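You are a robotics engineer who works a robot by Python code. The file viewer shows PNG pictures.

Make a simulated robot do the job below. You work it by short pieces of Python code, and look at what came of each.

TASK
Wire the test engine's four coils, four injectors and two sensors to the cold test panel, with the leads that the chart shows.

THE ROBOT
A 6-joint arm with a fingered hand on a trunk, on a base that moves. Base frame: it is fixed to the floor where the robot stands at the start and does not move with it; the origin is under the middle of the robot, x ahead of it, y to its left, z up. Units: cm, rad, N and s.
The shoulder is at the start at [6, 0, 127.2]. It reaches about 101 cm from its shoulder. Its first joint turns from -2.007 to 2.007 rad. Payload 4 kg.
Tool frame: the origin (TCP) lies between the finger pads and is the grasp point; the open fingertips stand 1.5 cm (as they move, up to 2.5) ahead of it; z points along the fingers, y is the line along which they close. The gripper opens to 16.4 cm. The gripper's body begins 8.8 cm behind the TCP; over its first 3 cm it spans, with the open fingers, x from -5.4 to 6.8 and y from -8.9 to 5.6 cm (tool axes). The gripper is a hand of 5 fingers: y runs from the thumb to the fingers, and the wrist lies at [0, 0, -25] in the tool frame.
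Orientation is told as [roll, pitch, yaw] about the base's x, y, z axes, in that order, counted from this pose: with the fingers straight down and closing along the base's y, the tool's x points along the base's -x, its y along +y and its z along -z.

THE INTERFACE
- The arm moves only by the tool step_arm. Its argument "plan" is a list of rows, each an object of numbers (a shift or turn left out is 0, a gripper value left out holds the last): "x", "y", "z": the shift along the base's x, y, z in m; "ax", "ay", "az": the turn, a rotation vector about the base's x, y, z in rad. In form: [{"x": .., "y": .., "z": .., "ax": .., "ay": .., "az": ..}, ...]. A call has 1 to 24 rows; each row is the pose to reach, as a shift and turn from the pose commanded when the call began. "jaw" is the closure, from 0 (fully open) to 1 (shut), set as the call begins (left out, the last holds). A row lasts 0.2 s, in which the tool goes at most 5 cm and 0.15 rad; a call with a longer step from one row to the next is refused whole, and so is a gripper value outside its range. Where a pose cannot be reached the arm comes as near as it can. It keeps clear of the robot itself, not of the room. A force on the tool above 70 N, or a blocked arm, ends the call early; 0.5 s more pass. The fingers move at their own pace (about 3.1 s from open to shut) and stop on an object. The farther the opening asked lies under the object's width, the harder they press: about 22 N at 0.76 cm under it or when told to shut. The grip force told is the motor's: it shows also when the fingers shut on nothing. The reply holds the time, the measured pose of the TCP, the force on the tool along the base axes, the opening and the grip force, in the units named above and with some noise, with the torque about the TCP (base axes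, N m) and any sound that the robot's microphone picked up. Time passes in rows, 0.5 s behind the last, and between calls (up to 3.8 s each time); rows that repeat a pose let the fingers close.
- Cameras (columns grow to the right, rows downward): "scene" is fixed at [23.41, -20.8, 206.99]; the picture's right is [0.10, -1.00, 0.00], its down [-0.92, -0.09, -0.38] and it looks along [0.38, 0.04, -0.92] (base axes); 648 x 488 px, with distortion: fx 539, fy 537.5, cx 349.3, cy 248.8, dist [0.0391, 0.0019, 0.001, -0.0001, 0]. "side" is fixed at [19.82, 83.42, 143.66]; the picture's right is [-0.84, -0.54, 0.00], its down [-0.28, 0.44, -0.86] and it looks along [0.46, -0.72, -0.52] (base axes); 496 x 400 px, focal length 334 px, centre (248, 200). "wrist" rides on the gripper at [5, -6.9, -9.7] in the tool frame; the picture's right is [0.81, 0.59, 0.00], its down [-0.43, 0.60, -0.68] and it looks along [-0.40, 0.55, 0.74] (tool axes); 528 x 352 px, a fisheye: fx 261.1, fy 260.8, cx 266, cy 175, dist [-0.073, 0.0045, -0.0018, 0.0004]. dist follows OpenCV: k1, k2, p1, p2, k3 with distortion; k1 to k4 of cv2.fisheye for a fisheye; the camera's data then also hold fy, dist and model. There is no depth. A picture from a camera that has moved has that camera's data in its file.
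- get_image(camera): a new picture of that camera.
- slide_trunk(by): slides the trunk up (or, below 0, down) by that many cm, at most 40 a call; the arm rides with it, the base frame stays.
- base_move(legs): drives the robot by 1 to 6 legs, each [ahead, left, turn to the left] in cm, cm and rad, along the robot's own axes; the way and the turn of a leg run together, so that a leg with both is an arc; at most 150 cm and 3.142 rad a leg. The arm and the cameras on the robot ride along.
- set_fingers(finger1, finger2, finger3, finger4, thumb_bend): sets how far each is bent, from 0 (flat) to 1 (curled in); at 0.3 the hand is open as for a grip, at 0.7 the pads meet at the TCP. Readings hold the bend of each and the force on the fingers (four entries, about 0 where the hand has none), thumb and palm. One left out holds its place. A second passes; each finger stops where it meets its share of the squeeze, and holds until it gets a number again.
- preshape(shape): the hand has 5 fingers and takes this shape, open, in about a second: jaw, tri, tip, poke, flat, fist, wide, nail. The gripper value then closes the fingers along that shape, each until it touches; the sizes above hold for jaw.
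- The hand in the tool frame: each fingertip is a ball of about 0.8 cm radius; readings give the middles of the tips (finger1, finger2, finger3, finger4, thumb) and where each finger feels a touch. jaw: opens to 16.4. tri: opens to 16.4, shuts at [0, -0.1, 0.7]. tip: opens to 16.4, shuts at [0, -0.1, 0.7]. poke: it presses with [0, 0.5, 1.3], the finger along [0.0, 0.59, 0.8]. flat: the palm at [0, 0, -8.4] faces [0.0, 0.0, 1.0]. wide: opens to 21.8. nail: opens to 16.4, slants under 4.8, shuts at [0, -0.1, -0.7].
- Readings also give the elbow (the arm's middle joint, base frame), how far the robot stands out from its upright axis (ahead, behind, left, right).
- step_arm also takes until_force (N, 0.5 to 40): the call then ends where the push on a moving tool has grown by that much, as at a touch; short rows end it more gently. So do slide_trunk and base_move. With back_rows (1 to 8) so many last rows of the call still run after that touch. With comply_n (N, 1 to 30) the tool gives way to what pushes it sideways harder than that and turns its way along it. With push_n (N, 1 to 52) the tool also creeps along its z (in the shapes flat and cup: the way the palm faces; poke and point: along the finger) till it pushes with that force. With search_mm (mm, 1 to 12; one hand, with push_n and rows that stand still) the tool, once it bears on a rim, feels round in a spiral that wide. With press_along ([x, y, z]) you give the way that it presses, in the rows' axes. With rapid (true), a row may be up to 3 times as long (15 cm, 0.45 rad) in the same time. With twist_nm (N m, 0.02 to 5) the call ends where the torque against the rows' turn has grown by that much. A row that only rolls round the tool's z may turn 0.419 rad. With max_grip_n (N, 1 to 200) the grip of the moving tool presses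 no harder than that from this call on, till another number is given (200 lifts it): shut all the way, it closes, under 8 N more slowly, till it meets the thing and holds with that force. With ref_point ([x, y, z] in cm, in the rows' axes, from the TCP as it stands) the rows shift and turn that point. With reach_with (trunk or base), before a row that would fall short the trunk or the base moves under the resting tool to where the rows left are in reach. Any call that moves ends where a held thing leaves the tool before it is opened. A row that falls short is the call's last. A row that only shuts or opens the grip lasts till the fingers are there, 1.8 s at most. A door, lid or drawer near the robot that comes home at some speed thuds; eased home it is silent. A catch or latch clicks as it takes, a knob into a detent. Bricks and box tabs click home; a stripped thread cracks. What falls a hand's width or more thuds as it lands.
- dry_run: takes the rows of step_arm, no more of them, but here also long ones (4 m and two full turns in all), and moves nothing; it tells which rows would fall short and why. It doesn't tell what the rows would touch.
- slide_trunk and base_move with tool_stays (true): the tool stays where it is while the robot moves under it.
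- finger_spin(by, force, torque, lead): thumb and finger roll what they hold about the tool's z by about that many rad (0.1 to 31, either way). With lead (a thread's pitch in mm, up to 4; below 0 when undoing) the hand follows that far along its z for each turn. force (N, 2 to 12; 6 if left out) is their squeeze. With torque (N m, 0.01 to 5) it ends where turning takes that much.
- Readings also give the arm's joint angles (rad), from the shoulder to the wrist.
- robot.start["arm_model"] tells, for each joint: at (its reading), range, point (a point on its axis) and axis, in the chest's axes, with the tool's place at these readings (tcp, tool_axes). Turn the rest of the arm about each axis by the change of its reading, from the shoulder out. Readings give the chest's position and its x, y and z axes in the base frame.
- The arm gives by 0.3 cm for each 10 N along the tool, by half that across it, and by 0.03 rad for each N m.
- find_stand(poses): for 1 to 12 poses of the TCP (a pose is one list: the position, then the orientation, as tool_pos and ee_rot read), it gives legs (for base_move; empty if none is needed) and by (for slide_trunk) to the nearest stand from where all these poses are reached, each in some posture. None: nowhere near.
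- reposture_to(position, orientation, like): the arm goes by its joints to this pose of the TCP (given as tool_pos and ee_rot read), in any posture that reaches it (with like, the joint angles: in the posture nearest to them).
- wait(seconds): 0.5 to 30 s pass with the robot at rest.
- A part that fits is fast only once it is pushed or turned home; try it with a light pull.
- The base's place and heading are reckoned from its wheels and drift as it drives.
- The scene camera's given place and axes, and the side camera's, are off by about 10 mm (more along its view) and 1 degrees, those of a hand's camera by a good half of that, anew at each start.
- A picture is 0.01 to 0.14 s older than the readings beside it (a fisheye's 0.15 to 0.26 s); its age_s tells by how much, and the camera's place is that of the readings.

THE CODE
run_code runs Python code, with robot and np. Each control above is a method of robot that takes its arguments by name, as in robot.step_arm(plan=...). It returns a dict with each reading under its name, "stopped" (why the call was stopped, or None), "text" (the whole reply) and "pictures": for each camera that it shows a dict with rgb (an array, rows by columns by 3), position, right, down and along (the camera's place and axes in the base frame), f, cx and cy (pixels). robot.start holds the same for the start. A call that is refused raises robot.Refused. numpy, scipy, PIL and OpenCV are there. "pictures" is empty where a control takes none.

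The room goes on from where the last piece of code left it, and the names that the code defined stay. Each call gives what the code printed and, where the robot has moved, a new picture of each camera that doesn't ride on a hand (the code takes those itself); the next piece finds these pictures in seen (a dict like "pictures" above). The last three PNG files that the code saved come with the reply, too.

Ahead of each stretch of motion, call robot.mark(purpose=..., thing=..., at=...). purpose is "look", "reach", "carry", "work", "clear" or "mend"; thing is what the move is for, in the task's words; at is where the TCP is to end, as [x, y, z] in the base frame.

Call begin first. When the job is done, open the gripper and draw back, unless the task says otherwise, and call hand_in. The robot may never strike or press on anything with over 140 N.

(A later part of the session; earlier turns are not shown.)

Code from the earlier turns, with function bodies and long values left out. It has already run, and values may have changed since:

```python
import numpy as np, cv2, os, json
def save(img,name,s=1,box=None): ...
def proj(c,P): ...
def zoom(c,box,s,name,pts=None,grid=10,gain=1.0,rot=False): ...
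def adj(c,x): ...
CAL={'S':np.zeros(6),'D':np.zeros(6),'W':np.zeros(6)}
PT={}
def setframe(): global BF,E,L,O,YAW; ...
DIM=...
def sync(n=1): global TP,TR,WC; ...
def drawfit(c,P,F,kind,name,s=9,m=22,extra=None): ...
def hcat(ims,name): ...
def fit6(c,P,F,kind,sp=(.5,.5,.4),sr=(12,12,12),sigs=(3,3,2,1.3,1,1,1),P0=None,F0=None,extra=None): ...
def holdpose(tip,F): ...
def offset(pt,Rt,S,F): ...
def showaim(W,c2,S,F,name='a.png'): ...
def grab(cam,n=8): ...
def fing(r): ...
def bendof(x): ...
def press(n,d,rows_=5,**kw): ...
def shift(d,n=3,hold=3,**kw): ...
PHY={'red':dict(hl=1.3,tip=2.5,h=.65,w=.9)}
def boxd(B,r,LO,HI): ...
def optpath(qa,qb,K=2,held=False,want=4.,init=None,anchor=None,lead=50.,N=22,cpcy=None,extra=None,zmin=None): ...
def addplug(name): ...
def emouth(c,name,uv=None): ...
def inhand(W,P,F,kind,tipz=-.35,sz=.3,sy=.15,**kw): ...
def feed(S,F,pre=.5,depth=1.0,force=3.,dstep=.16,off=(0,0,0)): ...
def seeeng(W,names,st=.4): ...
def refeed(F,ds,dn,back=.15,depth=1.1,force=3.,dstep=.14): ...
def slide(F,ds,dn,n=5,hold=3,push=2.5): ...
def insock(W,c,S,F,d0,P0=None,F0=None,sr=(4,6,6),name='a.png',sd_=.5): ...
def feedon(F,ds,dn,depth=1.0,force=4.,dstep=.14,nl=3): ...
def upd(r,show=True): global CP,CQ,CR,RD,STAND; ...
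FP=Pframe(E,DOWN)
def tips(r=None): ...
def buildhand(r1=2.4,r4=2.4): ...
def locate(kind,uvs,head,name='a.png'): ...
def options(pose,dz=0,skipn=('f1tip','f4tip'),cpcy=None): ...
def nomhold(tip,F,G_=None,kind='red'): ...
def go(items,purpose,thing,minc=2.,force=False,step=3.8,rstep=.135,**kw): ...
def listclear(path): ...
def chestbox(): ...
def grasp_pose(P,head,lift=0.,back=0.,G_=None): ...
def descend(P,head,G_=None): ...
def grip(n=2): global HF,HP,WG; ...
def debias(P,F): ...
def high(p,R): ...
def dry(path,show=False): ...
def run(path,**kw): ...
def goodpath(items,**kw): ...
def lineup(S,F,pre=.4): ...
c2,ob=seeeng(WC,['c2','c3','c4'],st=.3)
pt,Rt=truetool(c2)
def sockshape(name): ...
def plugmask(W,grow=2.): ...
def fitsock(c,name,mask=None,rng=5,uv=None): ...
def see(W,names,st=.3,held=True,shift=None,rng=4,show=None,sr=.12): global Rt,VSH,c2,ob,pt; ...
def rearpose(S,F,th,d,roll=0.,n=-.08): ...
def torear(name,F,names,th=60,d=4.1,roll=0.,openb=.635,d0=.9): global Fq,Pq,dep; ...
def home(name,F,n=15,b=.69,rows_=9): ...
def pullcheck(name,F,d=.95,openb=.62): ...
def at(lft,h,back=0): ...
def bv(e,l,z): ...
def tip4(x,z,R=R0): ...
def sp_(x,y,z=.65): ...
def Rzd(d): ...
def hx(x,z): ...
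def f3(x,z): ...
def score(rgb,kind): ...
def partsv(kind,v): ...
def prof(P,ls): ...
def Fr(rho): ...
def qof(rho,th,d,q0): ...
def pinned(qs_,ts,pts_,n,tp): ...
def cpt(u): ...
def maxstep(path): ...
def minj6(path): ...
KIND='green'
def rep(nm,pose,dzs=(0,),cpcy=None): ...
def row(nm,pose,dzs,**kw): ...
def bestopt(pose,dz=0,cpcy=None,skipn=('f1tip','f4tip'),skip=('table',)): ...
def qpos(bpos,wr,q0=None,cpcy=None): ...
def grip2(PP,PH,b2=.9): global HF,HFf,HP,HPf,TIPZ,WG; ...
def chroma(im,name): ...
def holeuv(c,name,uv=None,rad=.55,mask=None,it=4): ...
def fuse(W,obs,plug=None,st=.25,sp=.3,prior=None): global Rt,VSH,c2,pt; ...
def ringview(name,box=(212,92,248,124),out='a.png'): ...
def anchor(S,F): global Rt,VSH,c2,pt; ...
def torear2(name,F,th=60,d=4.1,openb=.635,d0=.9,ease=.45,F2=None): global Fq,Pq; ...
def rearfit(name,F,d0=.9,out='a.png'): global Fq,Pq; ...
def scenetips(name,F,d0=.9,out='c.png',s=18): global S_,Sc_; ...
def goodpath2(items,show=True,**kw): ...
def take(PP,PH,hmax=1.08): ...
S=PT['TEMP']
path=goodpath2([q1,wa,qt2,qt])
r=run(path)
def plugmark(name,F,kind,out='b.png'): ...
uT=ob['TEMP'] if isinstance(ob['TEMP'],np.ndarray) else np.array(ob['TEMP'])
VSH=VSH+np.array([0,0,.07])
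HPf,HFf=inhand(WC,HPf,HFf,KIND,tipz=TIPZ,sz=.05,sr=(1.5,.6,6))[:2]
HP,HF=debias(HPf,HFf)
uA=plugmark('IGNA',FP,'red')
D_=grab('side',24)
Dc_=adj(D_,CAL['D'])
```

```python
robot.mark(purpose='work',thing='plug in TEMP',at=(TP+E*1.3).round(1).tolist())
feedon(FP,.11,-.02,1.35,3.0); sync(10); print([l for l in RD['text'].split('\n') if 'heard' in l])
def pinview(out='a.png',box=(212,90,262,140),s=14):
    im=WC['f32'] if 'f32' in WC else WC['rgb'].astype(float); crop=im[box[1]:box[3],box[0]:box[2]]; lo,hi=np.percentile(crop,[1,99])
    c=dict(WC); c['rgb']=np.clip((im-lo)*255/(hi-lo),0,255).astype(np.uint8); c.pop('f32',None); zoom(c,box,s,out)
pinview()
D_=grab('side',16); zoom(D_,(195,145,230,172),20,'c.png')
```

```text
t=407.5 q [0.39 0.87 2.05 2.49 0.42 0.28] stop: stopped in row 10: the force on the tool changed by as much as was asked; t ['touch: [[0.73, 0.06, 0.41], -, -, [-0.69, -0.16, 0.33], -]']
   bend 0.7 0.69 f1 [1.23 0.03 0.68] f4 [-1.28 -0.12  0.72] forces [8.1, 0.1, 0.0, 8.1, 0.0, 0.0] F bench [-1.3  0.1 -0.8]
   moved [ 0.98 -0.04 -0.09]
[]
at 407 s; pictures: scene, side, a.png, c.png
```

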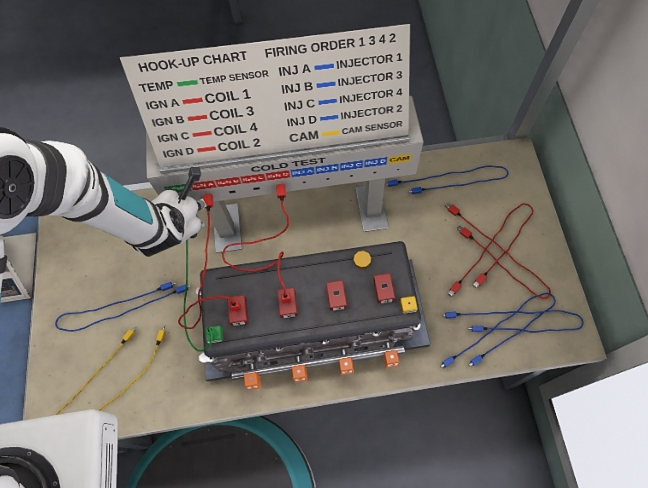

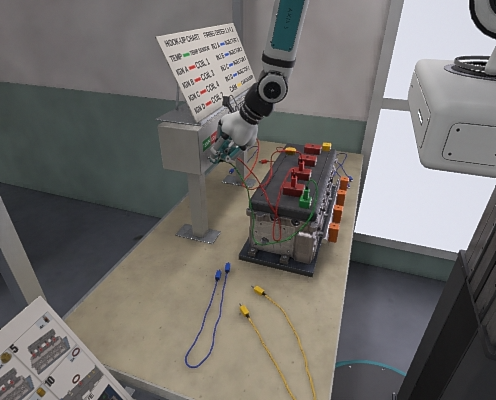

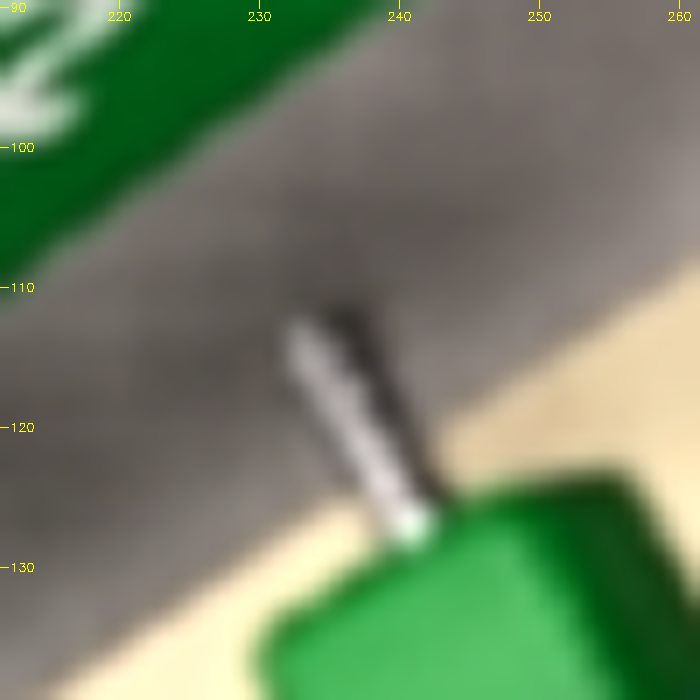

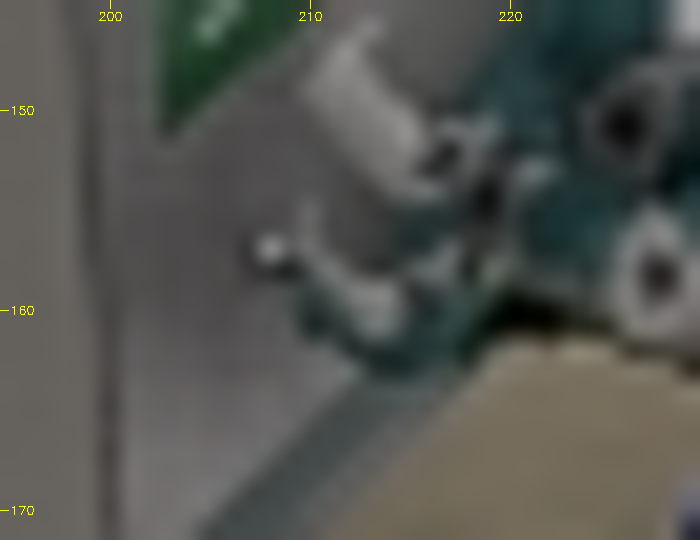

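```python
r=shift(E*1.2,n=5,hold=2); sync(8); print([l for l in RD['text'].split('\n') if 'heard' in l or 'mean' in l]); pinview('b.png',(212,105,272,160),10)
anchor(S,FP)
r=torear2('TEMP',FP,openb=.65,d=4.0); save(WC['rgb'],'w.png',2)
v=rearfit('TEMP',FP)
```

```text
t=408.9 q [0.38 0.88 2.02 2.47 0.4  0.32] stop:  ['touch: [[0.59, 0.05, 0.34], -, -, [-0.67, 0.01, 0.47], -]']
   bend 0.71 0.7 f1 [ 1.09 -0.03  0.51] f4 [-1.1  -0.04  0.6 ] forces [6.5, 0.0, 0.0, 6.6, 0.0, 0.0] F bench [-2.9 -0.1  0.5]
   bench [ -2.16  23.07 105.62]
['mean force: [-2.8, -0.83, 0.52]']
   fused view shift [0.09 0.09 0.09] sd [0.1 0.1 0.1] res []
   fused view shift [0.09 0.02 0.13] sd [0.1 0.1 0.1] res []
t=409.6 q [0.39 0.87 2.03 2.48 0.41 0.31] stop:  ['touch: [[0.71, -0.12, 0.42], -, -, [-0.66, -0.26, 0.3], -]']
   bend 0.7 0.7 f1 [ 1.14 -0.12  0.74] f4 [-1.11 -0.2   0.65] forces [6.7, 0.0, 0.1, 6.3, 0.0, 0.0] F bench [ 1.3 -0.5 -1.7]
   bench [ -2.36  23.13 105.83]
t=410.8 q [0.39 0.87 2.03 2.48 0.41 0.31] stop:  
   bend 0.65 0.65 f1 [ 1.71 -0.56  0.88] f4 [-1.74 -0.6   0.88] forces [0.0, 0.0, 0.0, 0.0, 0.0, 0.1] F bench [ 0.4 -0.2 -0.6]
   fused view shift [0.09 0.02 0.13] sd [0.1 0.1 0.1] res []
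rows 4 margin 0.18 dq 0.19 q end [ 0.48  1.08  2.14  2.68  1.11 -0.04] min clear [(0.4, 'PIGNA', 'f1dip', 3), (0.5, 'PIGNA', 'f1dip', 2)] end (0.4, 'PIGNA', 'f1dip', 3)
t=412.1 q [ 0.47  1.08  2.15  2.69  1.13 -0.05] stop:  
   err [-0.15  0.1  -0.11] [-0.21 -0.14  0.02] bench [ -5.26  23.26 104.96]
   bend 0.65 0.65 f1 [ 1.75 -0.67  0.99] f4 [-1.71 -0.49  0.87] forces [0.0, 0.0, 0.0, 0.1, 0.1, 0.0] F bench [-0.3  0.4 -0.4]
   fused view shift [0.09 0.02 0.13] sd [0.1 0.1 0.1] res []
   plug from nominal [-0.14 -0.04 -0.05] angles [2.26, 2.23, 0.52] cost 25 closed tips from the plug's back [-0.93 -0.08  0.13]
at 412 s; pictures: scene, side, b.png, w.png, a.png
```

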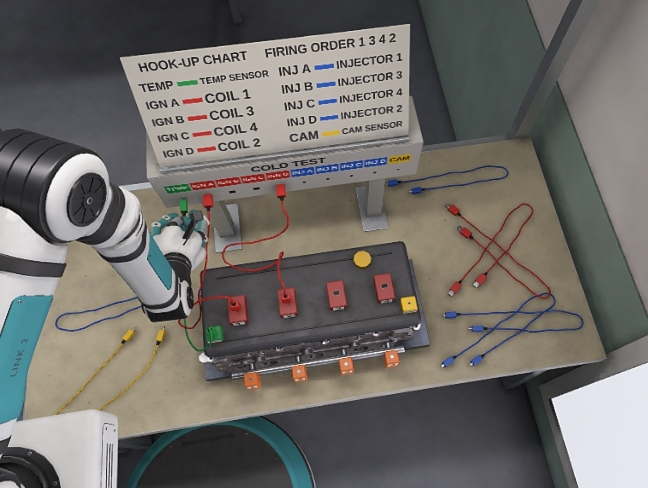

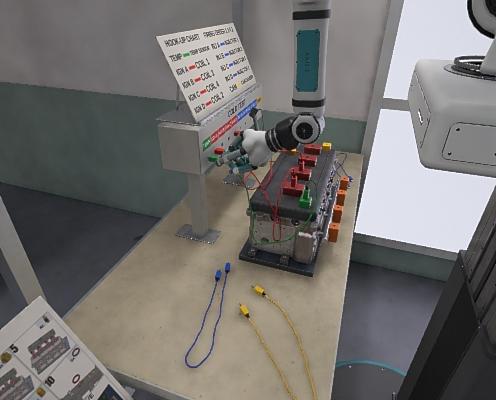

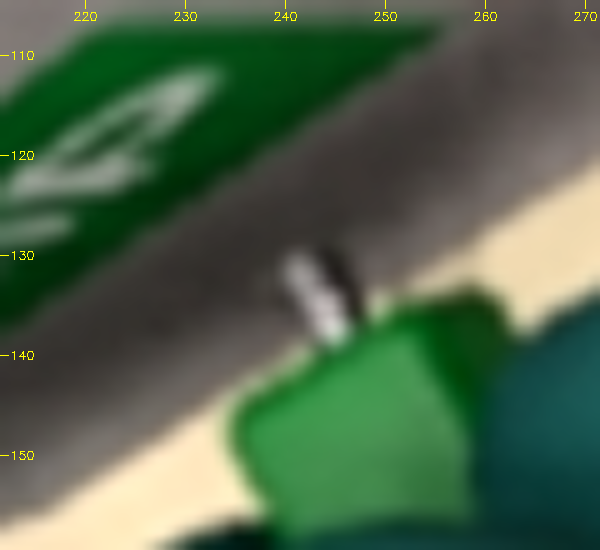

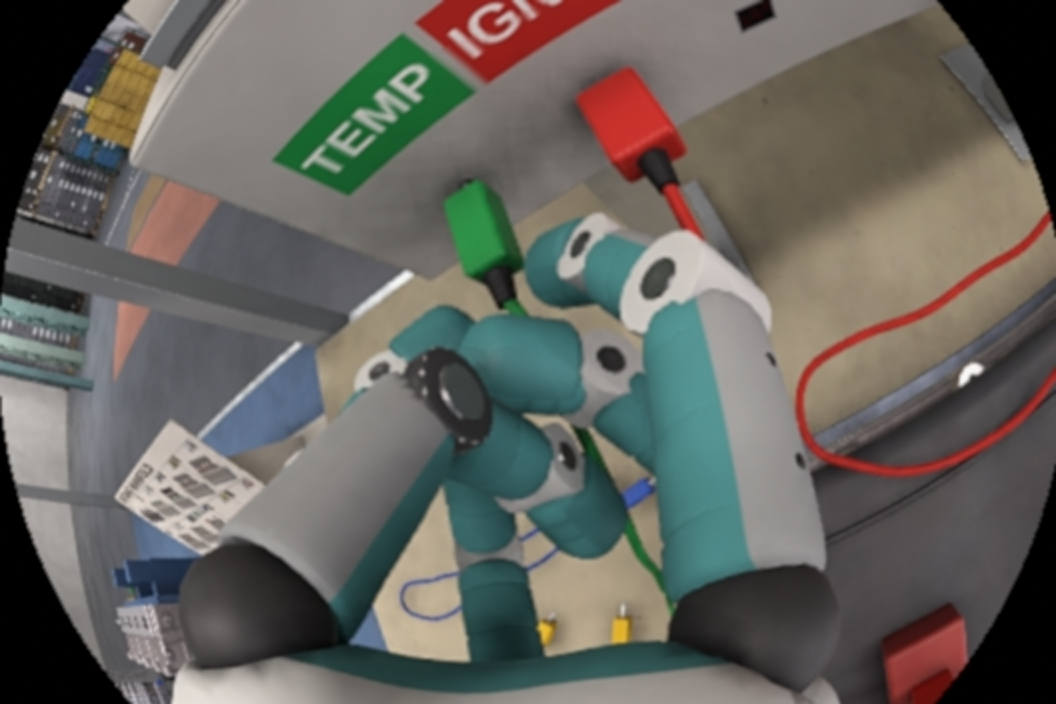

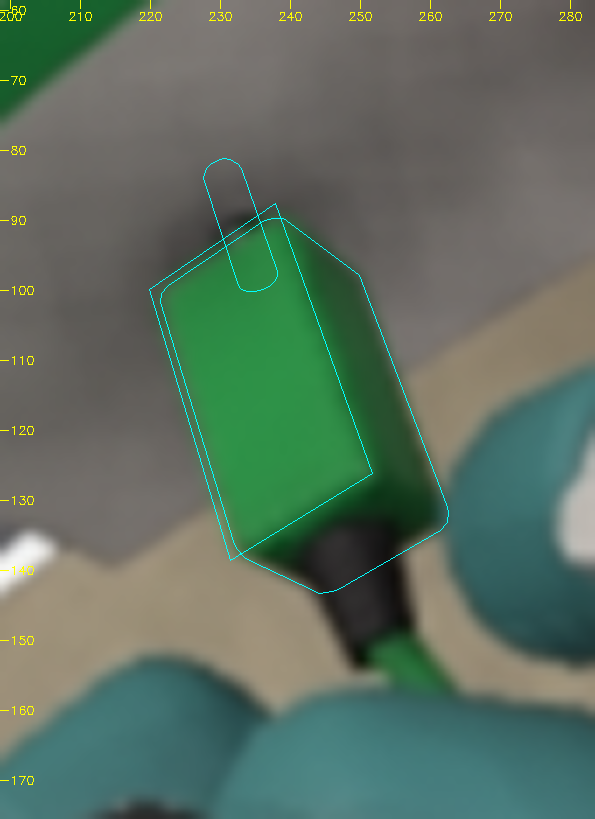

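```python
home('TEMP',FP,b=.705); sync(6); save(WC['rgb'],'w.png',5,(170,60,360,230))
```

```text
t=413.4 q [ 0.47  1.08  2.15  2.69  1.13 -0.05] stop:  ['touch: [[0.27, -0.4, 1.11], -, -, [-0.27, -0.4, 1.1], -]']
   bend 0.68 0.69 f1 [ 0.96 -0.32  1.09] f4 [-0.81 -0.28  1.05] forces [0.2, 0.0, 0.1, 3.2, 0.1, 0.1] F bench [-1.1  0.3  0.7]
t=415.7 q [ 0.46  1.08  2.13  2.69  1.1  -0.04] stop:  ['touch: [[0.32, -0.33, 1.15], -, -, [-0.61, -0.27, 0.95], -]']
   bend 0.71 0.67 f1 [ 0.68 -0.04  0.81] f4 [-1.24 -0.26  1.06] forces [8.2, 0.0, 0.1, 1.5, 0.0, 0.1] F bench [-11.   -1.1   1.2]
   end force [-10.9   2.7  -2. ]
at 416 s; pictures: scene, side, w.png
```

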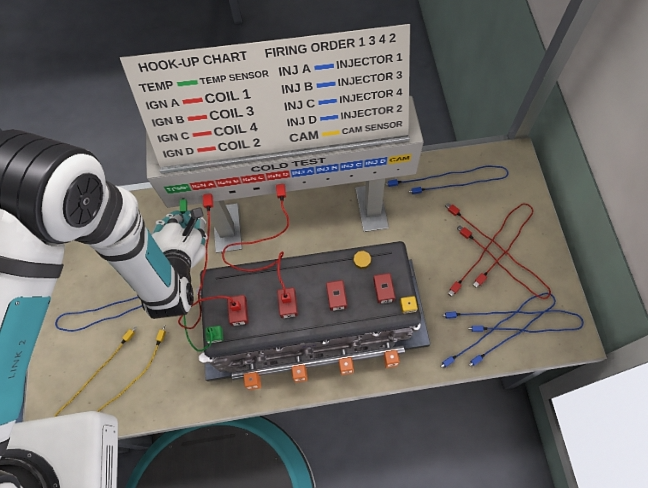

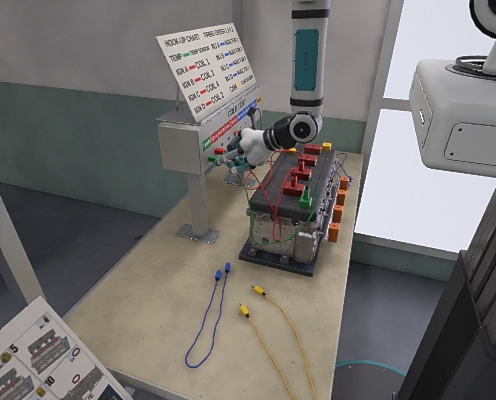

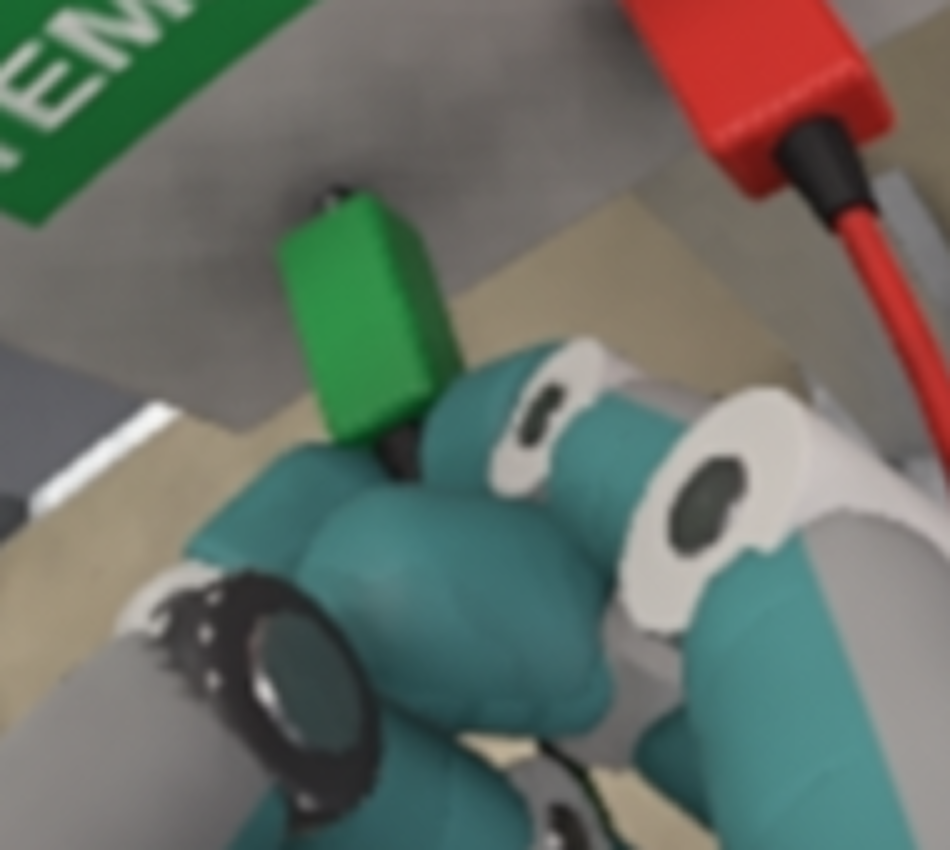

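```python
r=press(17,E,7); print([l for l in RD['text'].split('\n') if 'heard' in l or 'mean' in l]); sync(6); save(WC['rgb'],'w.png',5,(170,60,360,230))
```

```text
t=417.2 q [ 0.46  1.08  2.13  2.7   1.1  -0.03] stop:  ['touch: [[0.44, -0.14, 1.3], -, -, [-0.47, -0.21, 1.03], -]']
   bend 0.7 0.68 f1 [0.8  0.02 0.82] f4 [-1.01 -0.22  1.09] forces [14.1, 0.1, 0.0, 6.4, 0.0, 0.0] F bench [-15.2  -2.4   2.6]
['mean force: [-14.24, -5.92, 2.56]']
at 417 s; pictures: scene, side, w.png
```

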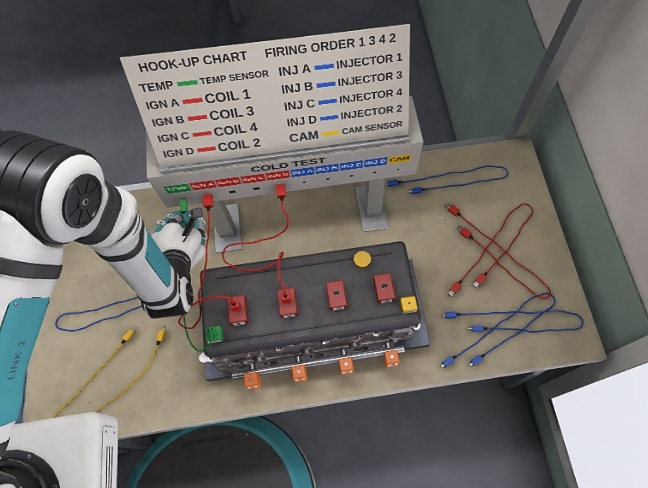

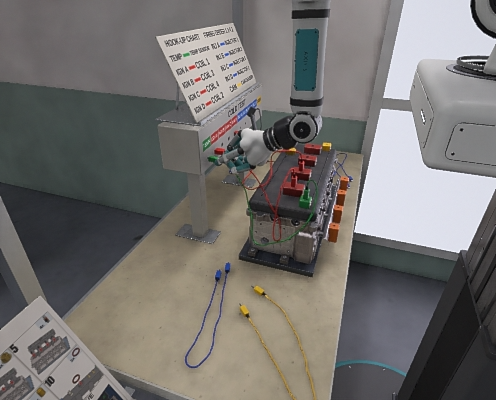

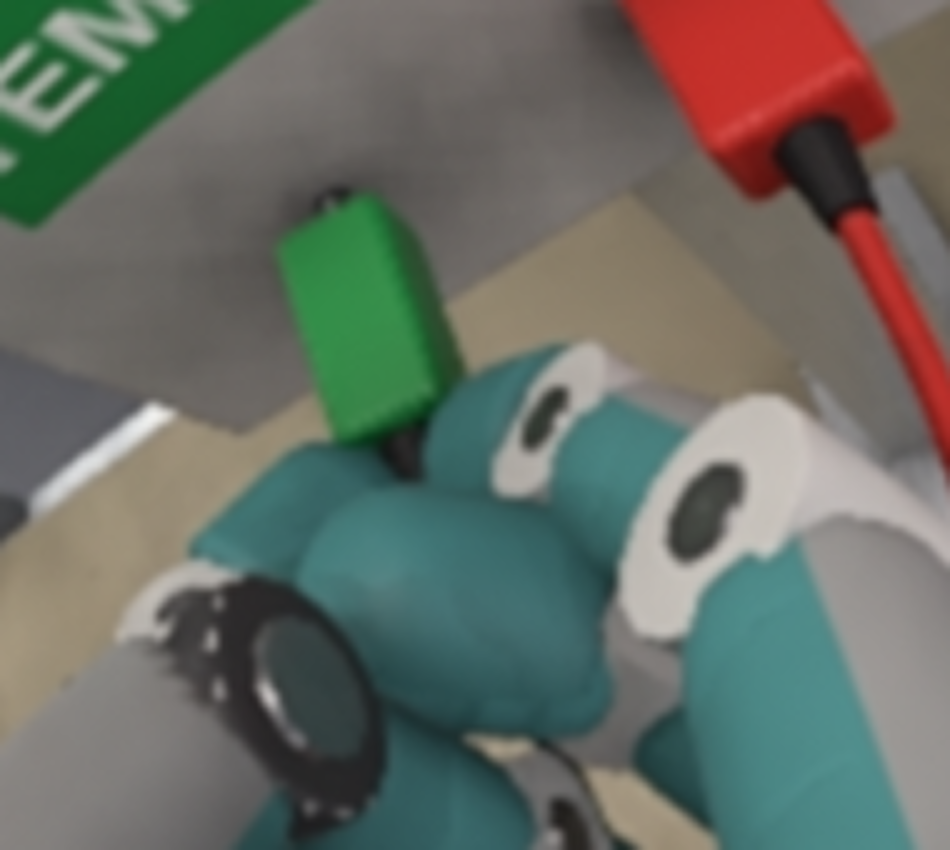

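```python
def relieve(F,push=15,k=.06,n=2,hold=4):
    f=np.array(RD.get('mean force',RD['wrist_force'])); f=f-F[:,0]*(f@F[:,0]); d=f*k
    if np.linalg.norm(d)>.25: d*=.25/np.linalg.norm(d)
    r=slide(F,float(d@F[:,1]),float(d@F[:,2]),n=n,hold=hold,push=push); print([l for l in RD['text'].split('\n') if 'heard' in l or 'mean' in l]); return r
relieve(FP); sync(6); save(WC['rgb'],'w.png',5,(170,60,360,230))
```

```text
t=418.6 q [ 0.46  1.07  2.13  2.69  1.1  -0.03] stop:  ['touch: [[0.34, -0.22, 1.2], -, -, [-0.51, -0.27, 1.05], -]']
   bend 0.7 0.68 f1 [0.78 0.07 0.92] f4 [-1.01 -0.22  1.09] forces [12.9, 0.0, 0.0, 6.3, 0.1, 0.1] F bench [-14.9  -0.5   0.6]
   moved [-0.01 -0.01 -0.08]
['mean force: [-14.33, -3.99, 0.65]']
at 419 s; pictures: scene, side, w.png
```

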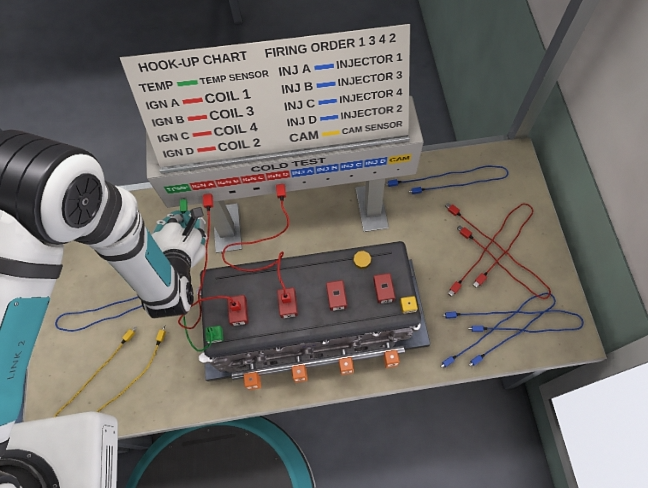

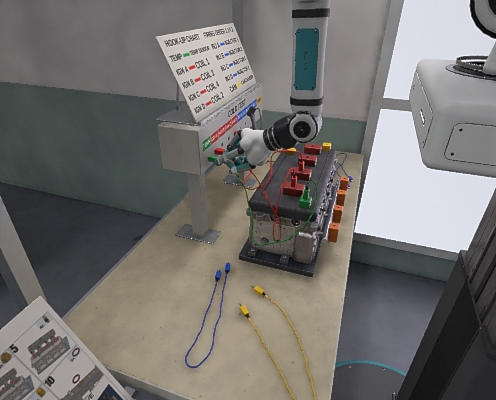

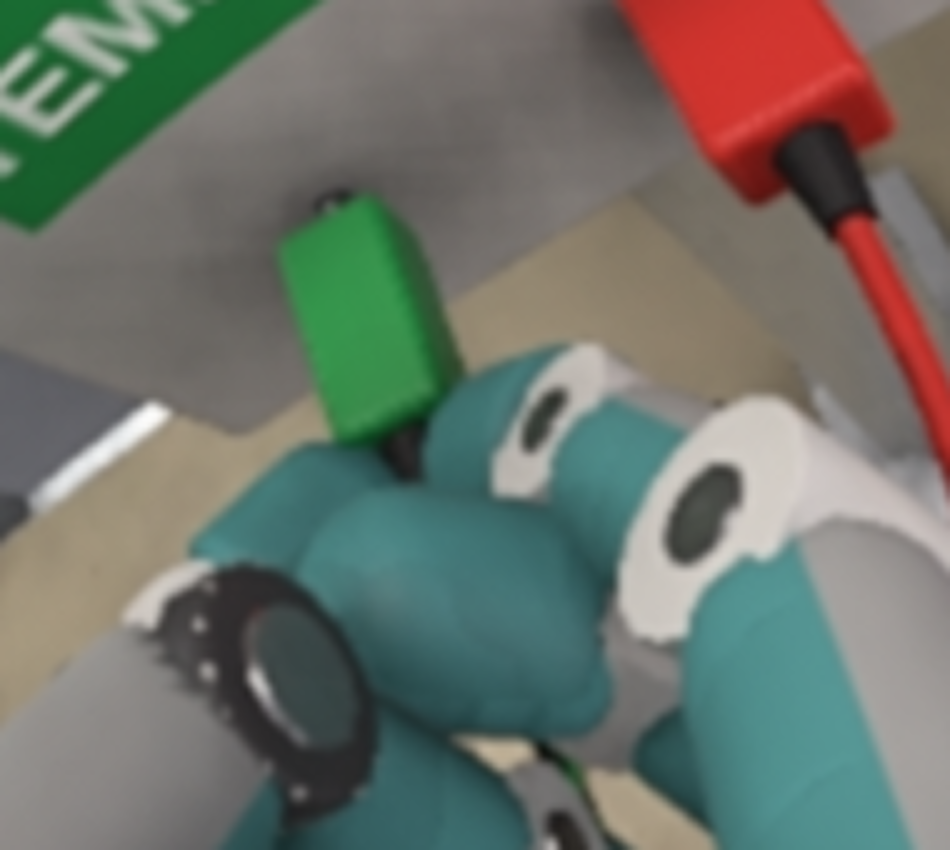

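```python
import inspect
sync(6)
r=RD; print(r['text'][-900:])
S_=grab('scene',12); Sc_=adj(S_,CAL['S']); D_=grab('side',12); Dc_=adj(D_,CAL['D'])
u=proj(Sc_,PT['TEMP'])[0]; print(u)
zoom(Sc_,(int(u[0])-30,int(u[1])-20,int(u[0])+30,int(u[1])+45),12,'a.png')
u=proj(Dc_,PT['TEMP'])[0]; print(u)
zoom(Dc_,(int(u[0])-30,int(u[1])-25,int(u[0])+45,int(u[1])+35),12,'b.png')
save(WC['rgb'],'c.png',2)
```

```text
clock: 418.6
tool_pos: [70.82, 17.03, 104.88]
ee_rot: [-1.042, 0.0, 1.811]
wrist_force: [-13.3, -3.4, 0.7]
mean force: [-14.33, -3.99, 0.65]
ft_torque: [-0.02, 0.13, 0.02]
grip_width: 4.11
grip_force: 9.2
shape: fingers
bend: [0.7, 0.86, 0.85, 0.68, 1.0]
finger forces: [12.9, 0.0, 0.0, 6.3, 0.1, 0.1]
fingertips: [[0.78, 0.07, 0.62], [0.44, -1.3, -2.45], [-0.6, -1.15, -2.41], [-1.01, -0.22, 0.79], [-0.03, 2.71, -4.19]]
touch: [[0.34, -0.22, 1.2], -, -, [-0.51, -0.27, 1.05], -]
joint angles: [0.464, 1.075, 0.0, 2.129, 2.691, 1.096, -0.031]
elbow: [48.69, 12.32, 158.17]
joints allow a turn about the tool's z of: [2.967, -2.967]
trunk travel left (down, up): [-97.7, 1.3]
robot x, y, heading: [10.53, 18.26, 0.238]
stands out: [60.4, 33.3, 30.8, 30.8]
chest position: [10.68, 18.26, 144.87]
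chest axes: [[0.9718, 0.2359, 0.0004], [-0.2359, 0.9718, 0.0001], [-0.0004, -0.0002, 1.0]]
[183.06 197.79]
[207.21 157.31]
at 419 s; pictures: a.png, b.png, c.png
```

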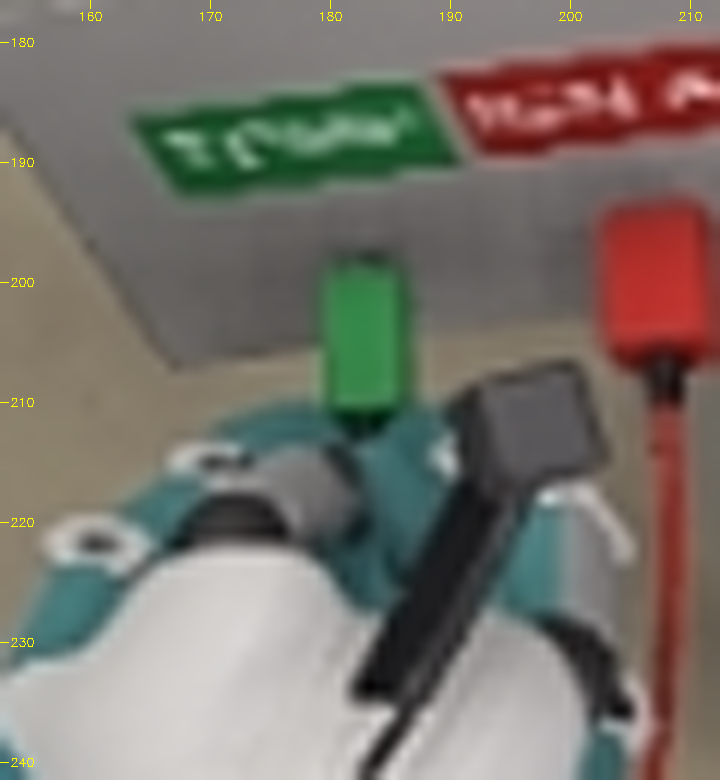

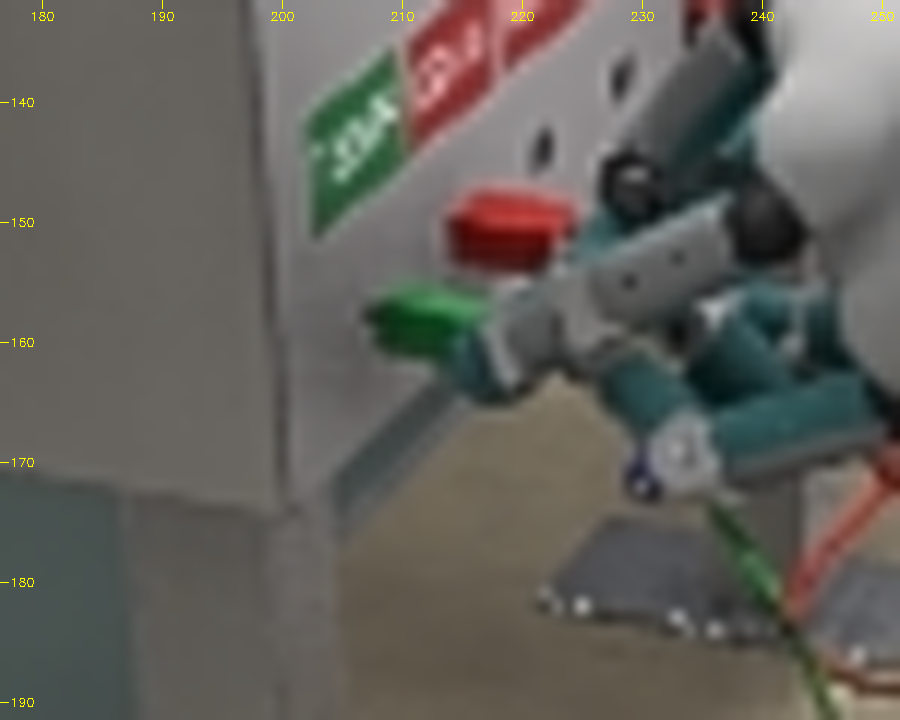

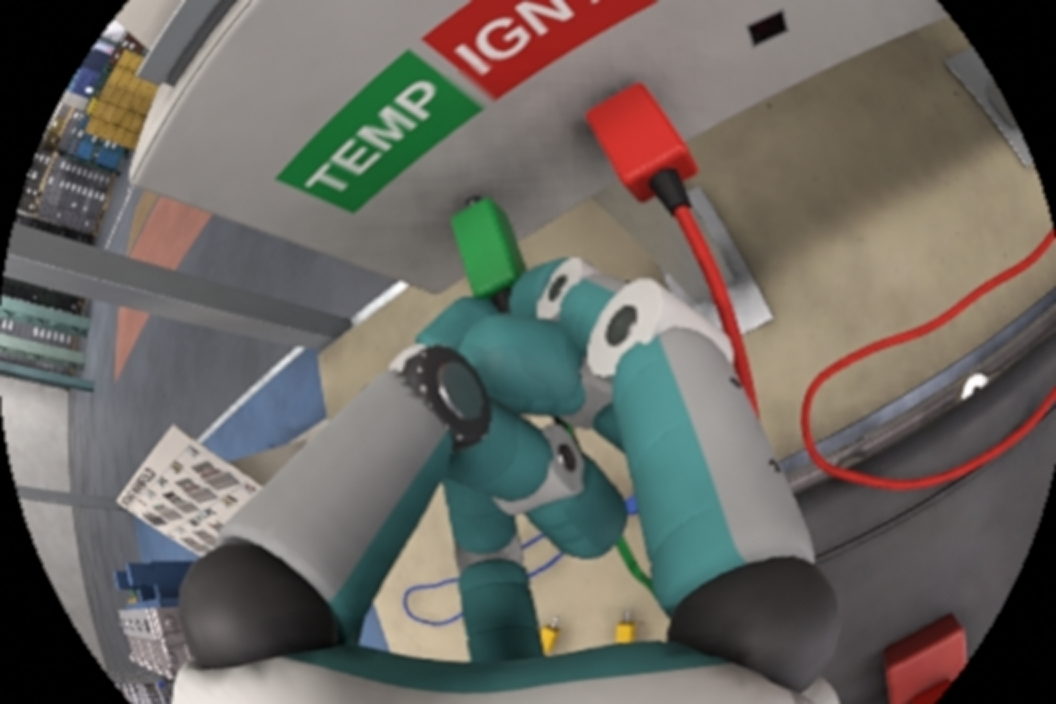

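```python
robot.mark(purpose='work',thing='green plug in TEMP: press home',at=(TP+E*.5).round(1).tolist())
T0=TP.copy(); r=press(22,E,7); print(r['text'][:600]); print((TP-T0)@FP)
save(WC['rgb'],'c.png',2); pinview()
```

```text
t=420.3 q [ 0.46  1.07  2.12  2.69  1.09 -0.03] stop:  ['touch: [[0.34, -0.14, 1.22], -, -, [-0.65, -0.54, 1.21], -]']
   bend 0.71 0.69 f1 [0.76 0.18 0.78] f4 [-1.   -0.25  1.02] forces [16.4, 0.0, 0.1, 8.9, 0.0, 0.1] F bench [-19.3  -1.1   1.6]
clock: 420.3
tool_pos: [71.09, 17.19, 105.09]
ee_rot: [-1.039, -0.001, 1.811]
wrist_force: [-20.3, -7.9, 1.0]
mean force: [-18.45, -5.6, 1.65]
ft_torque: [-0.05, 0.09, 0.0]
grip_width: 3.91
grip_force: 12.7
shape: fingers
bend: [0.71, 0.86, 0.85, 0.69, 1.0]
finger forces: [16.4, 0.0, 0.1, 8.9, 0.0, 0.1]
fingertips: [[0.76, 0.18, 0.48], [0.44, -1.3, -2.45], [-0.6, -1.15, -2.41], [-1.0, -0.25, 0.72], [-0.03, 2.71, -4.19]]
touch: [[0.34, -0.14, 1.22], -, -, [-0.65, -0.54, 1.21], -]
joint angles: [0.459, 1.075, 0.0, 2.121, 2.695, 1.087, -0.026]
elbow: [48.57, 12.25, 158.02]
joints allow a turn abo
[0.09 0.14 0.05]
at 420 s; pictures: scene, side, c.png, a.png
```

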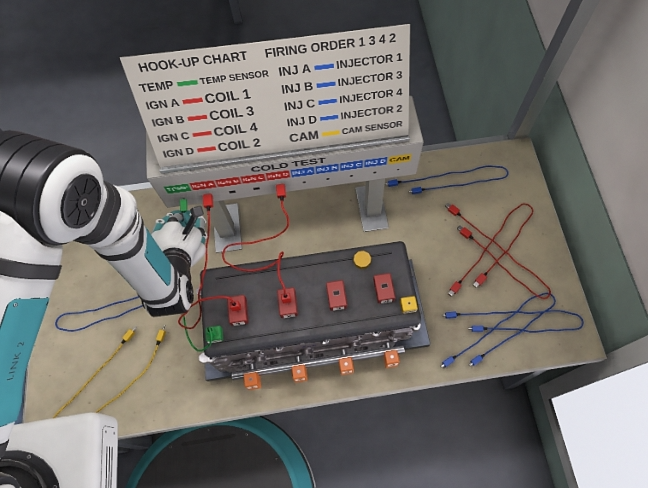

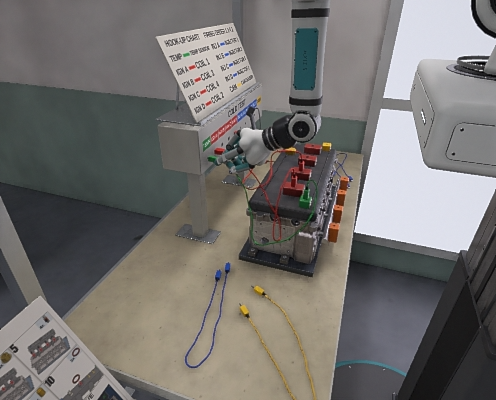

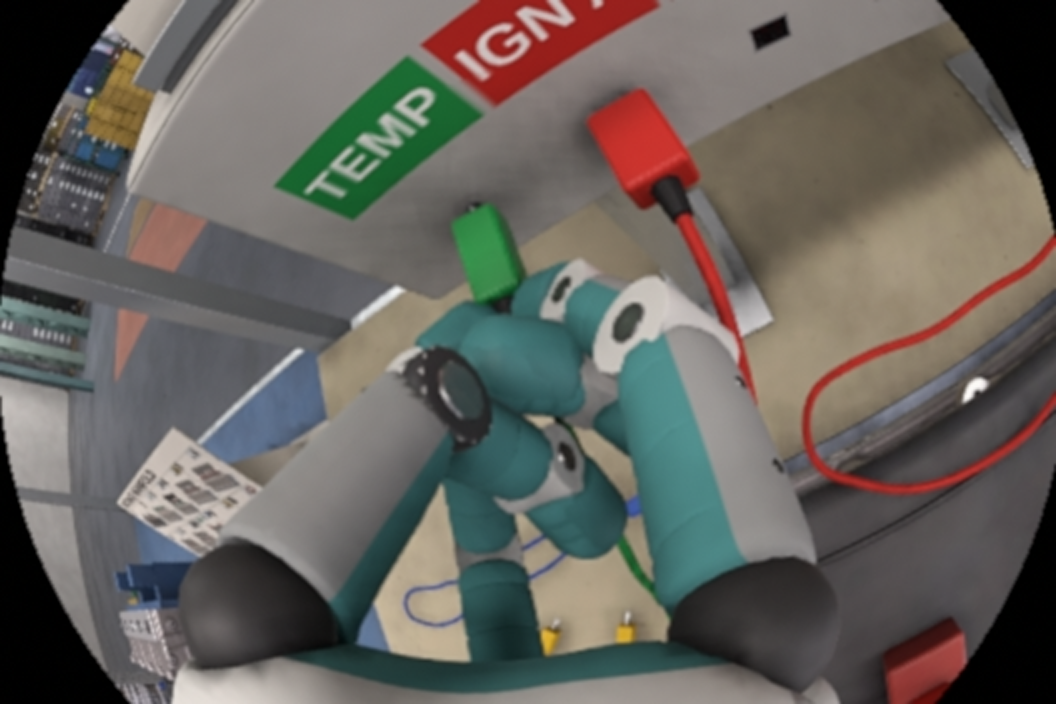

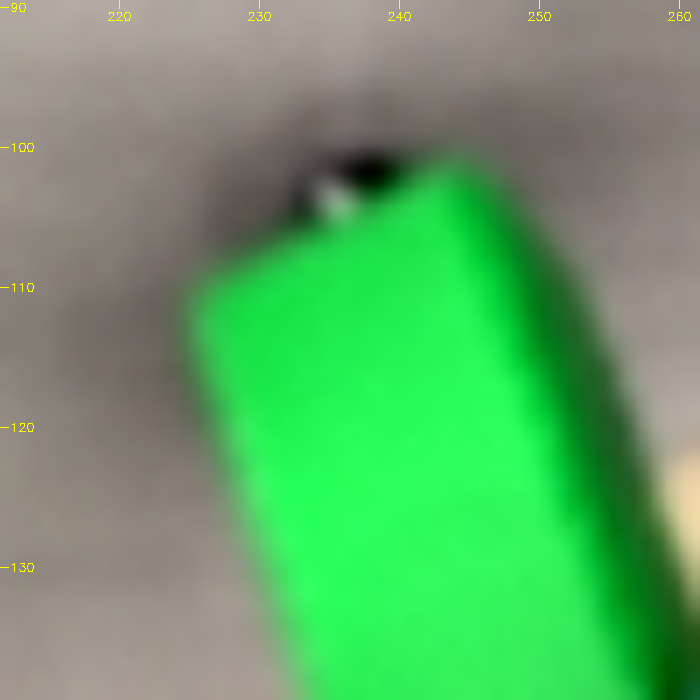

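```python
sync(10)
S_=grab('scene',24); Sc_=adj(S_,CAL['S']); D_=grab('side',24); Dc_=adj(D_,CAL['D'])
ims=[]
for g in (0,.5):
    P0=PT['TEMP']-E*(PHY['green']['hl']+g)
    ims.append(drawfit(Sc_,P0,FP,'green',None,14,14)); ims.append(drawfit(Dc_,P0,FP,'green',None,14,14))
hcat(ims,'a.png')
P0=PT['IGNA']-E*(PHY['red']['hl'])
hcat([drawfit(Sc_,P0,FP,'red',None,14,14),drawfit(Dc_,P0,FP,'red',None,14,14)],'b.png')
fuse(WC,{},st=.1)
v=rearfit('TEMP',FP,out='c.png'); print(FP, PHY, DIM['green'])
```

```text
fused view shift [0.09 0.02 0.13] sd [0.1 0.1 0.1] res []
   fused view shift [0.09 0.02 0.13] sd [0.1 0.1 0.1] res []
   plug from nominal [-0.07 -0.06  0.18] angles [8.46, 0.56, 0.58] cost 16 closed tips from the plug's back [-0.19  0.05 -0.06]
[[ 0.97  0.24  0.  ]
 [ 0.24 -0.97  0.  ]
 [ 0.    0.   -1.  ]] {'red': {'hl': 1.3, 'tip': 2.65, 'h': 0.65, 'w': 0.9}, 'yellow': {'hl': 1.3, 'tip': 2.72, 'h': 0.65, 'w': 0.65}, 'green': {'hl': 1.3, 'tip': 2.72, 'h': 0.65, 'w': 0.65}, 'blue': {'hl': 1.3, 'tip': 2.25, 'h': 0.65, 'w': 0.7}, 'redS': {'hl': 1.3, 'tip': 2.65, 'h': 0.9, 'w': 0.65}} {'b': [2.74, 1.33, 1.38], 't': [1.36, 0.35, 0.35], 'rb': 0.16, 'rt': 0.1}
at 420 s; pictures: a.png, b.png, c.png
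```

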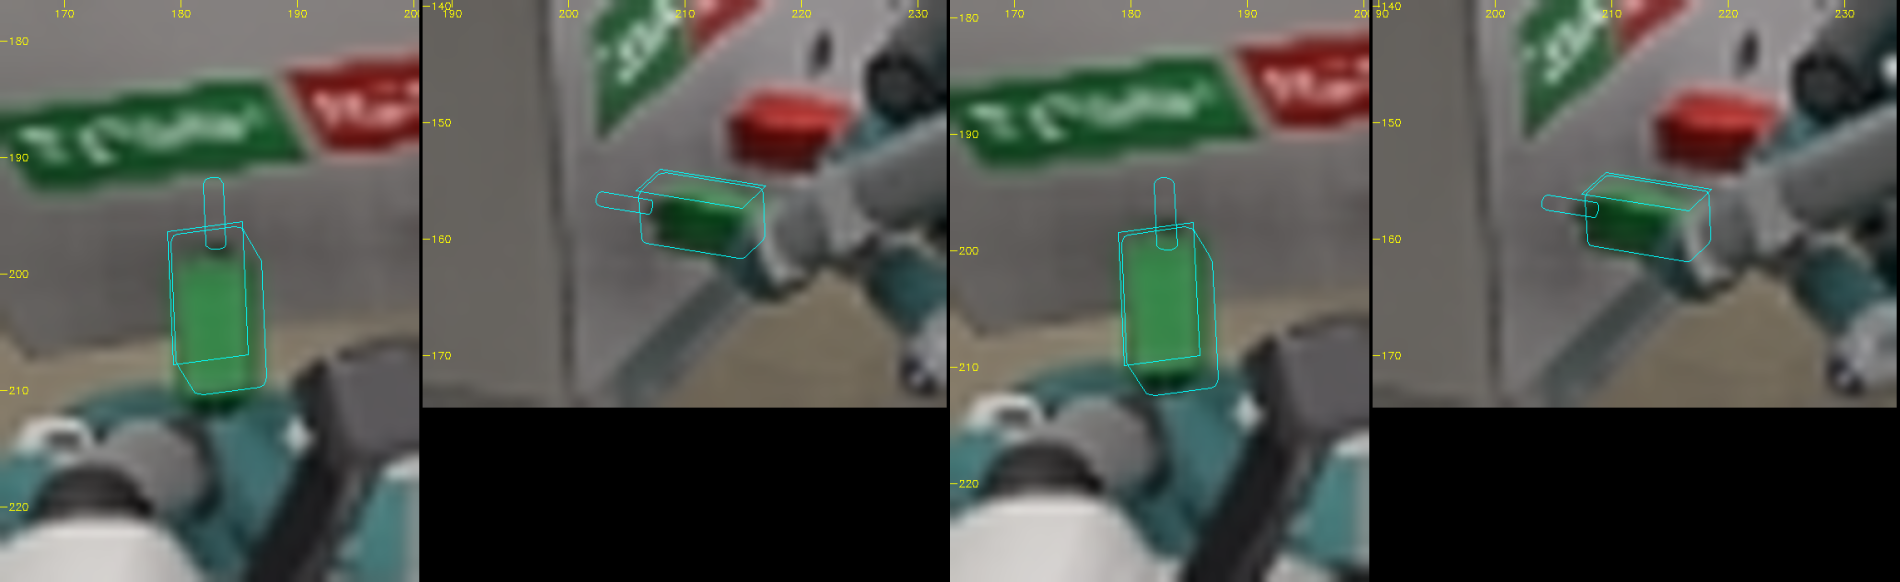

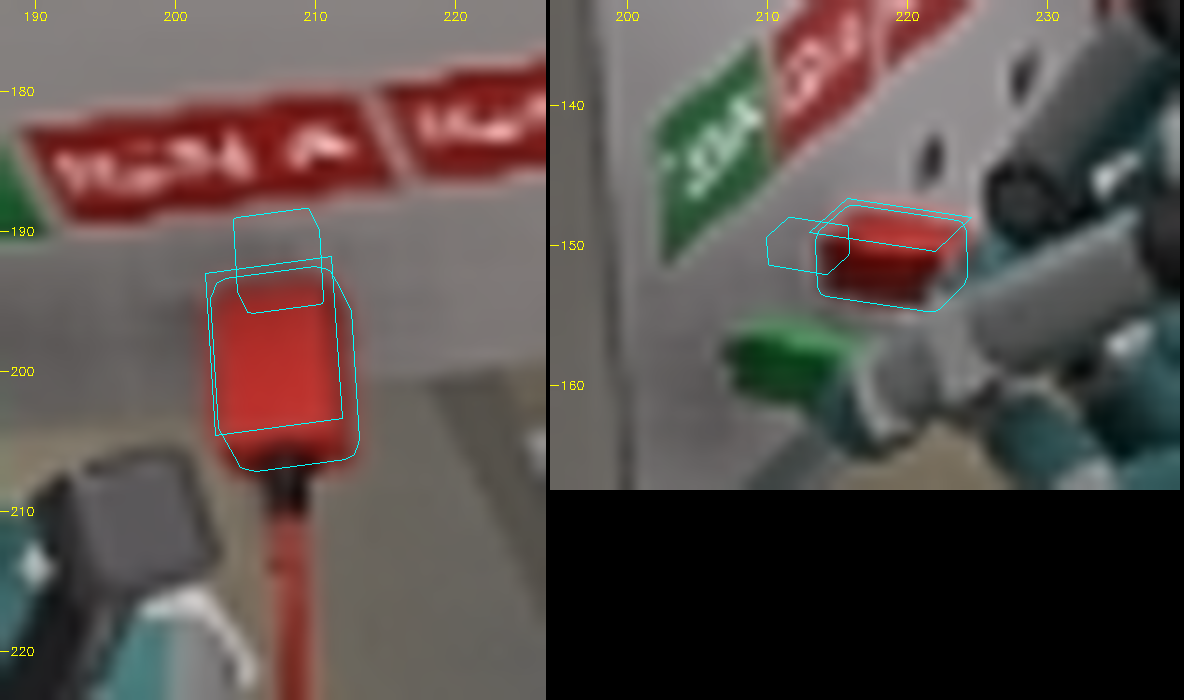

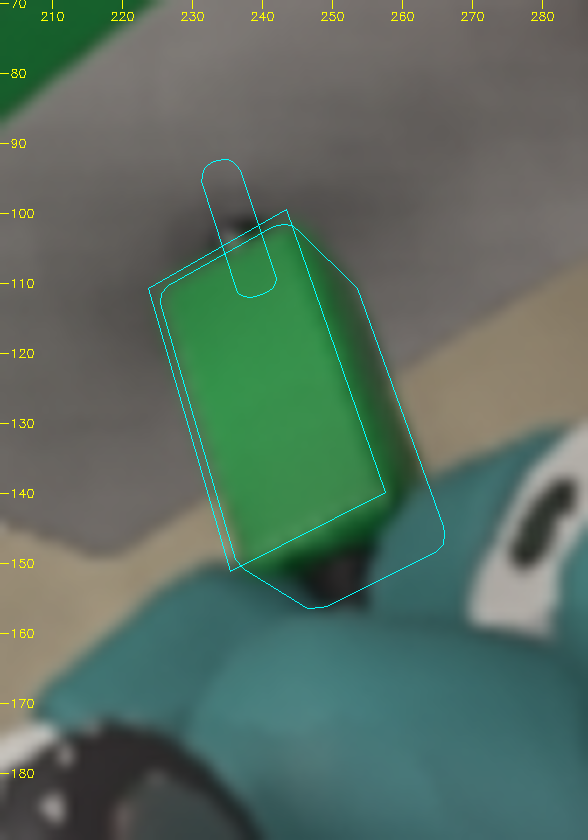

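```python
T0=TP.copy(); r=relieve(FP,push=25,k=.08,n=2,hold=5); print(r['text'][:200])
pinview()
```

```text
t=421.9 q [ 0.46  1.07  2.11  2.69  1.08 -0.02] stop:  ['touch: [[0.38, -0.17, 1.19], -, -, [-0.82, -0.44, 1.42], -]', 'heard: snap']
   bend 0.71 0.68 f1 [0.79 0.23 1.02] f4 [-0.97 -0.17  1.07] forces [17.2, 0.0, 0.0, 10.6, 0.0, 0.1] F bench [-21.9   0.    2.9]
   moved [ 0.47 -0.09 -0.22]
['mean force: [-21.31, -5.19, 2.86]', 'heard: snap']
clock: 421.9
tool_pos: [71.33, 17.07, 105.27]
ee_rot: [-1.042, -0.001, 1.814]
wrist_force: [-23.7, -6.2, 3.8]
mean force: [-21.31, -5.19, 2.86]
ft_torque: [-0.06, 0.05, 0.08]
grip_width: 4.06
grip_for
at 422 s; pictures: scene, side, a.png
```

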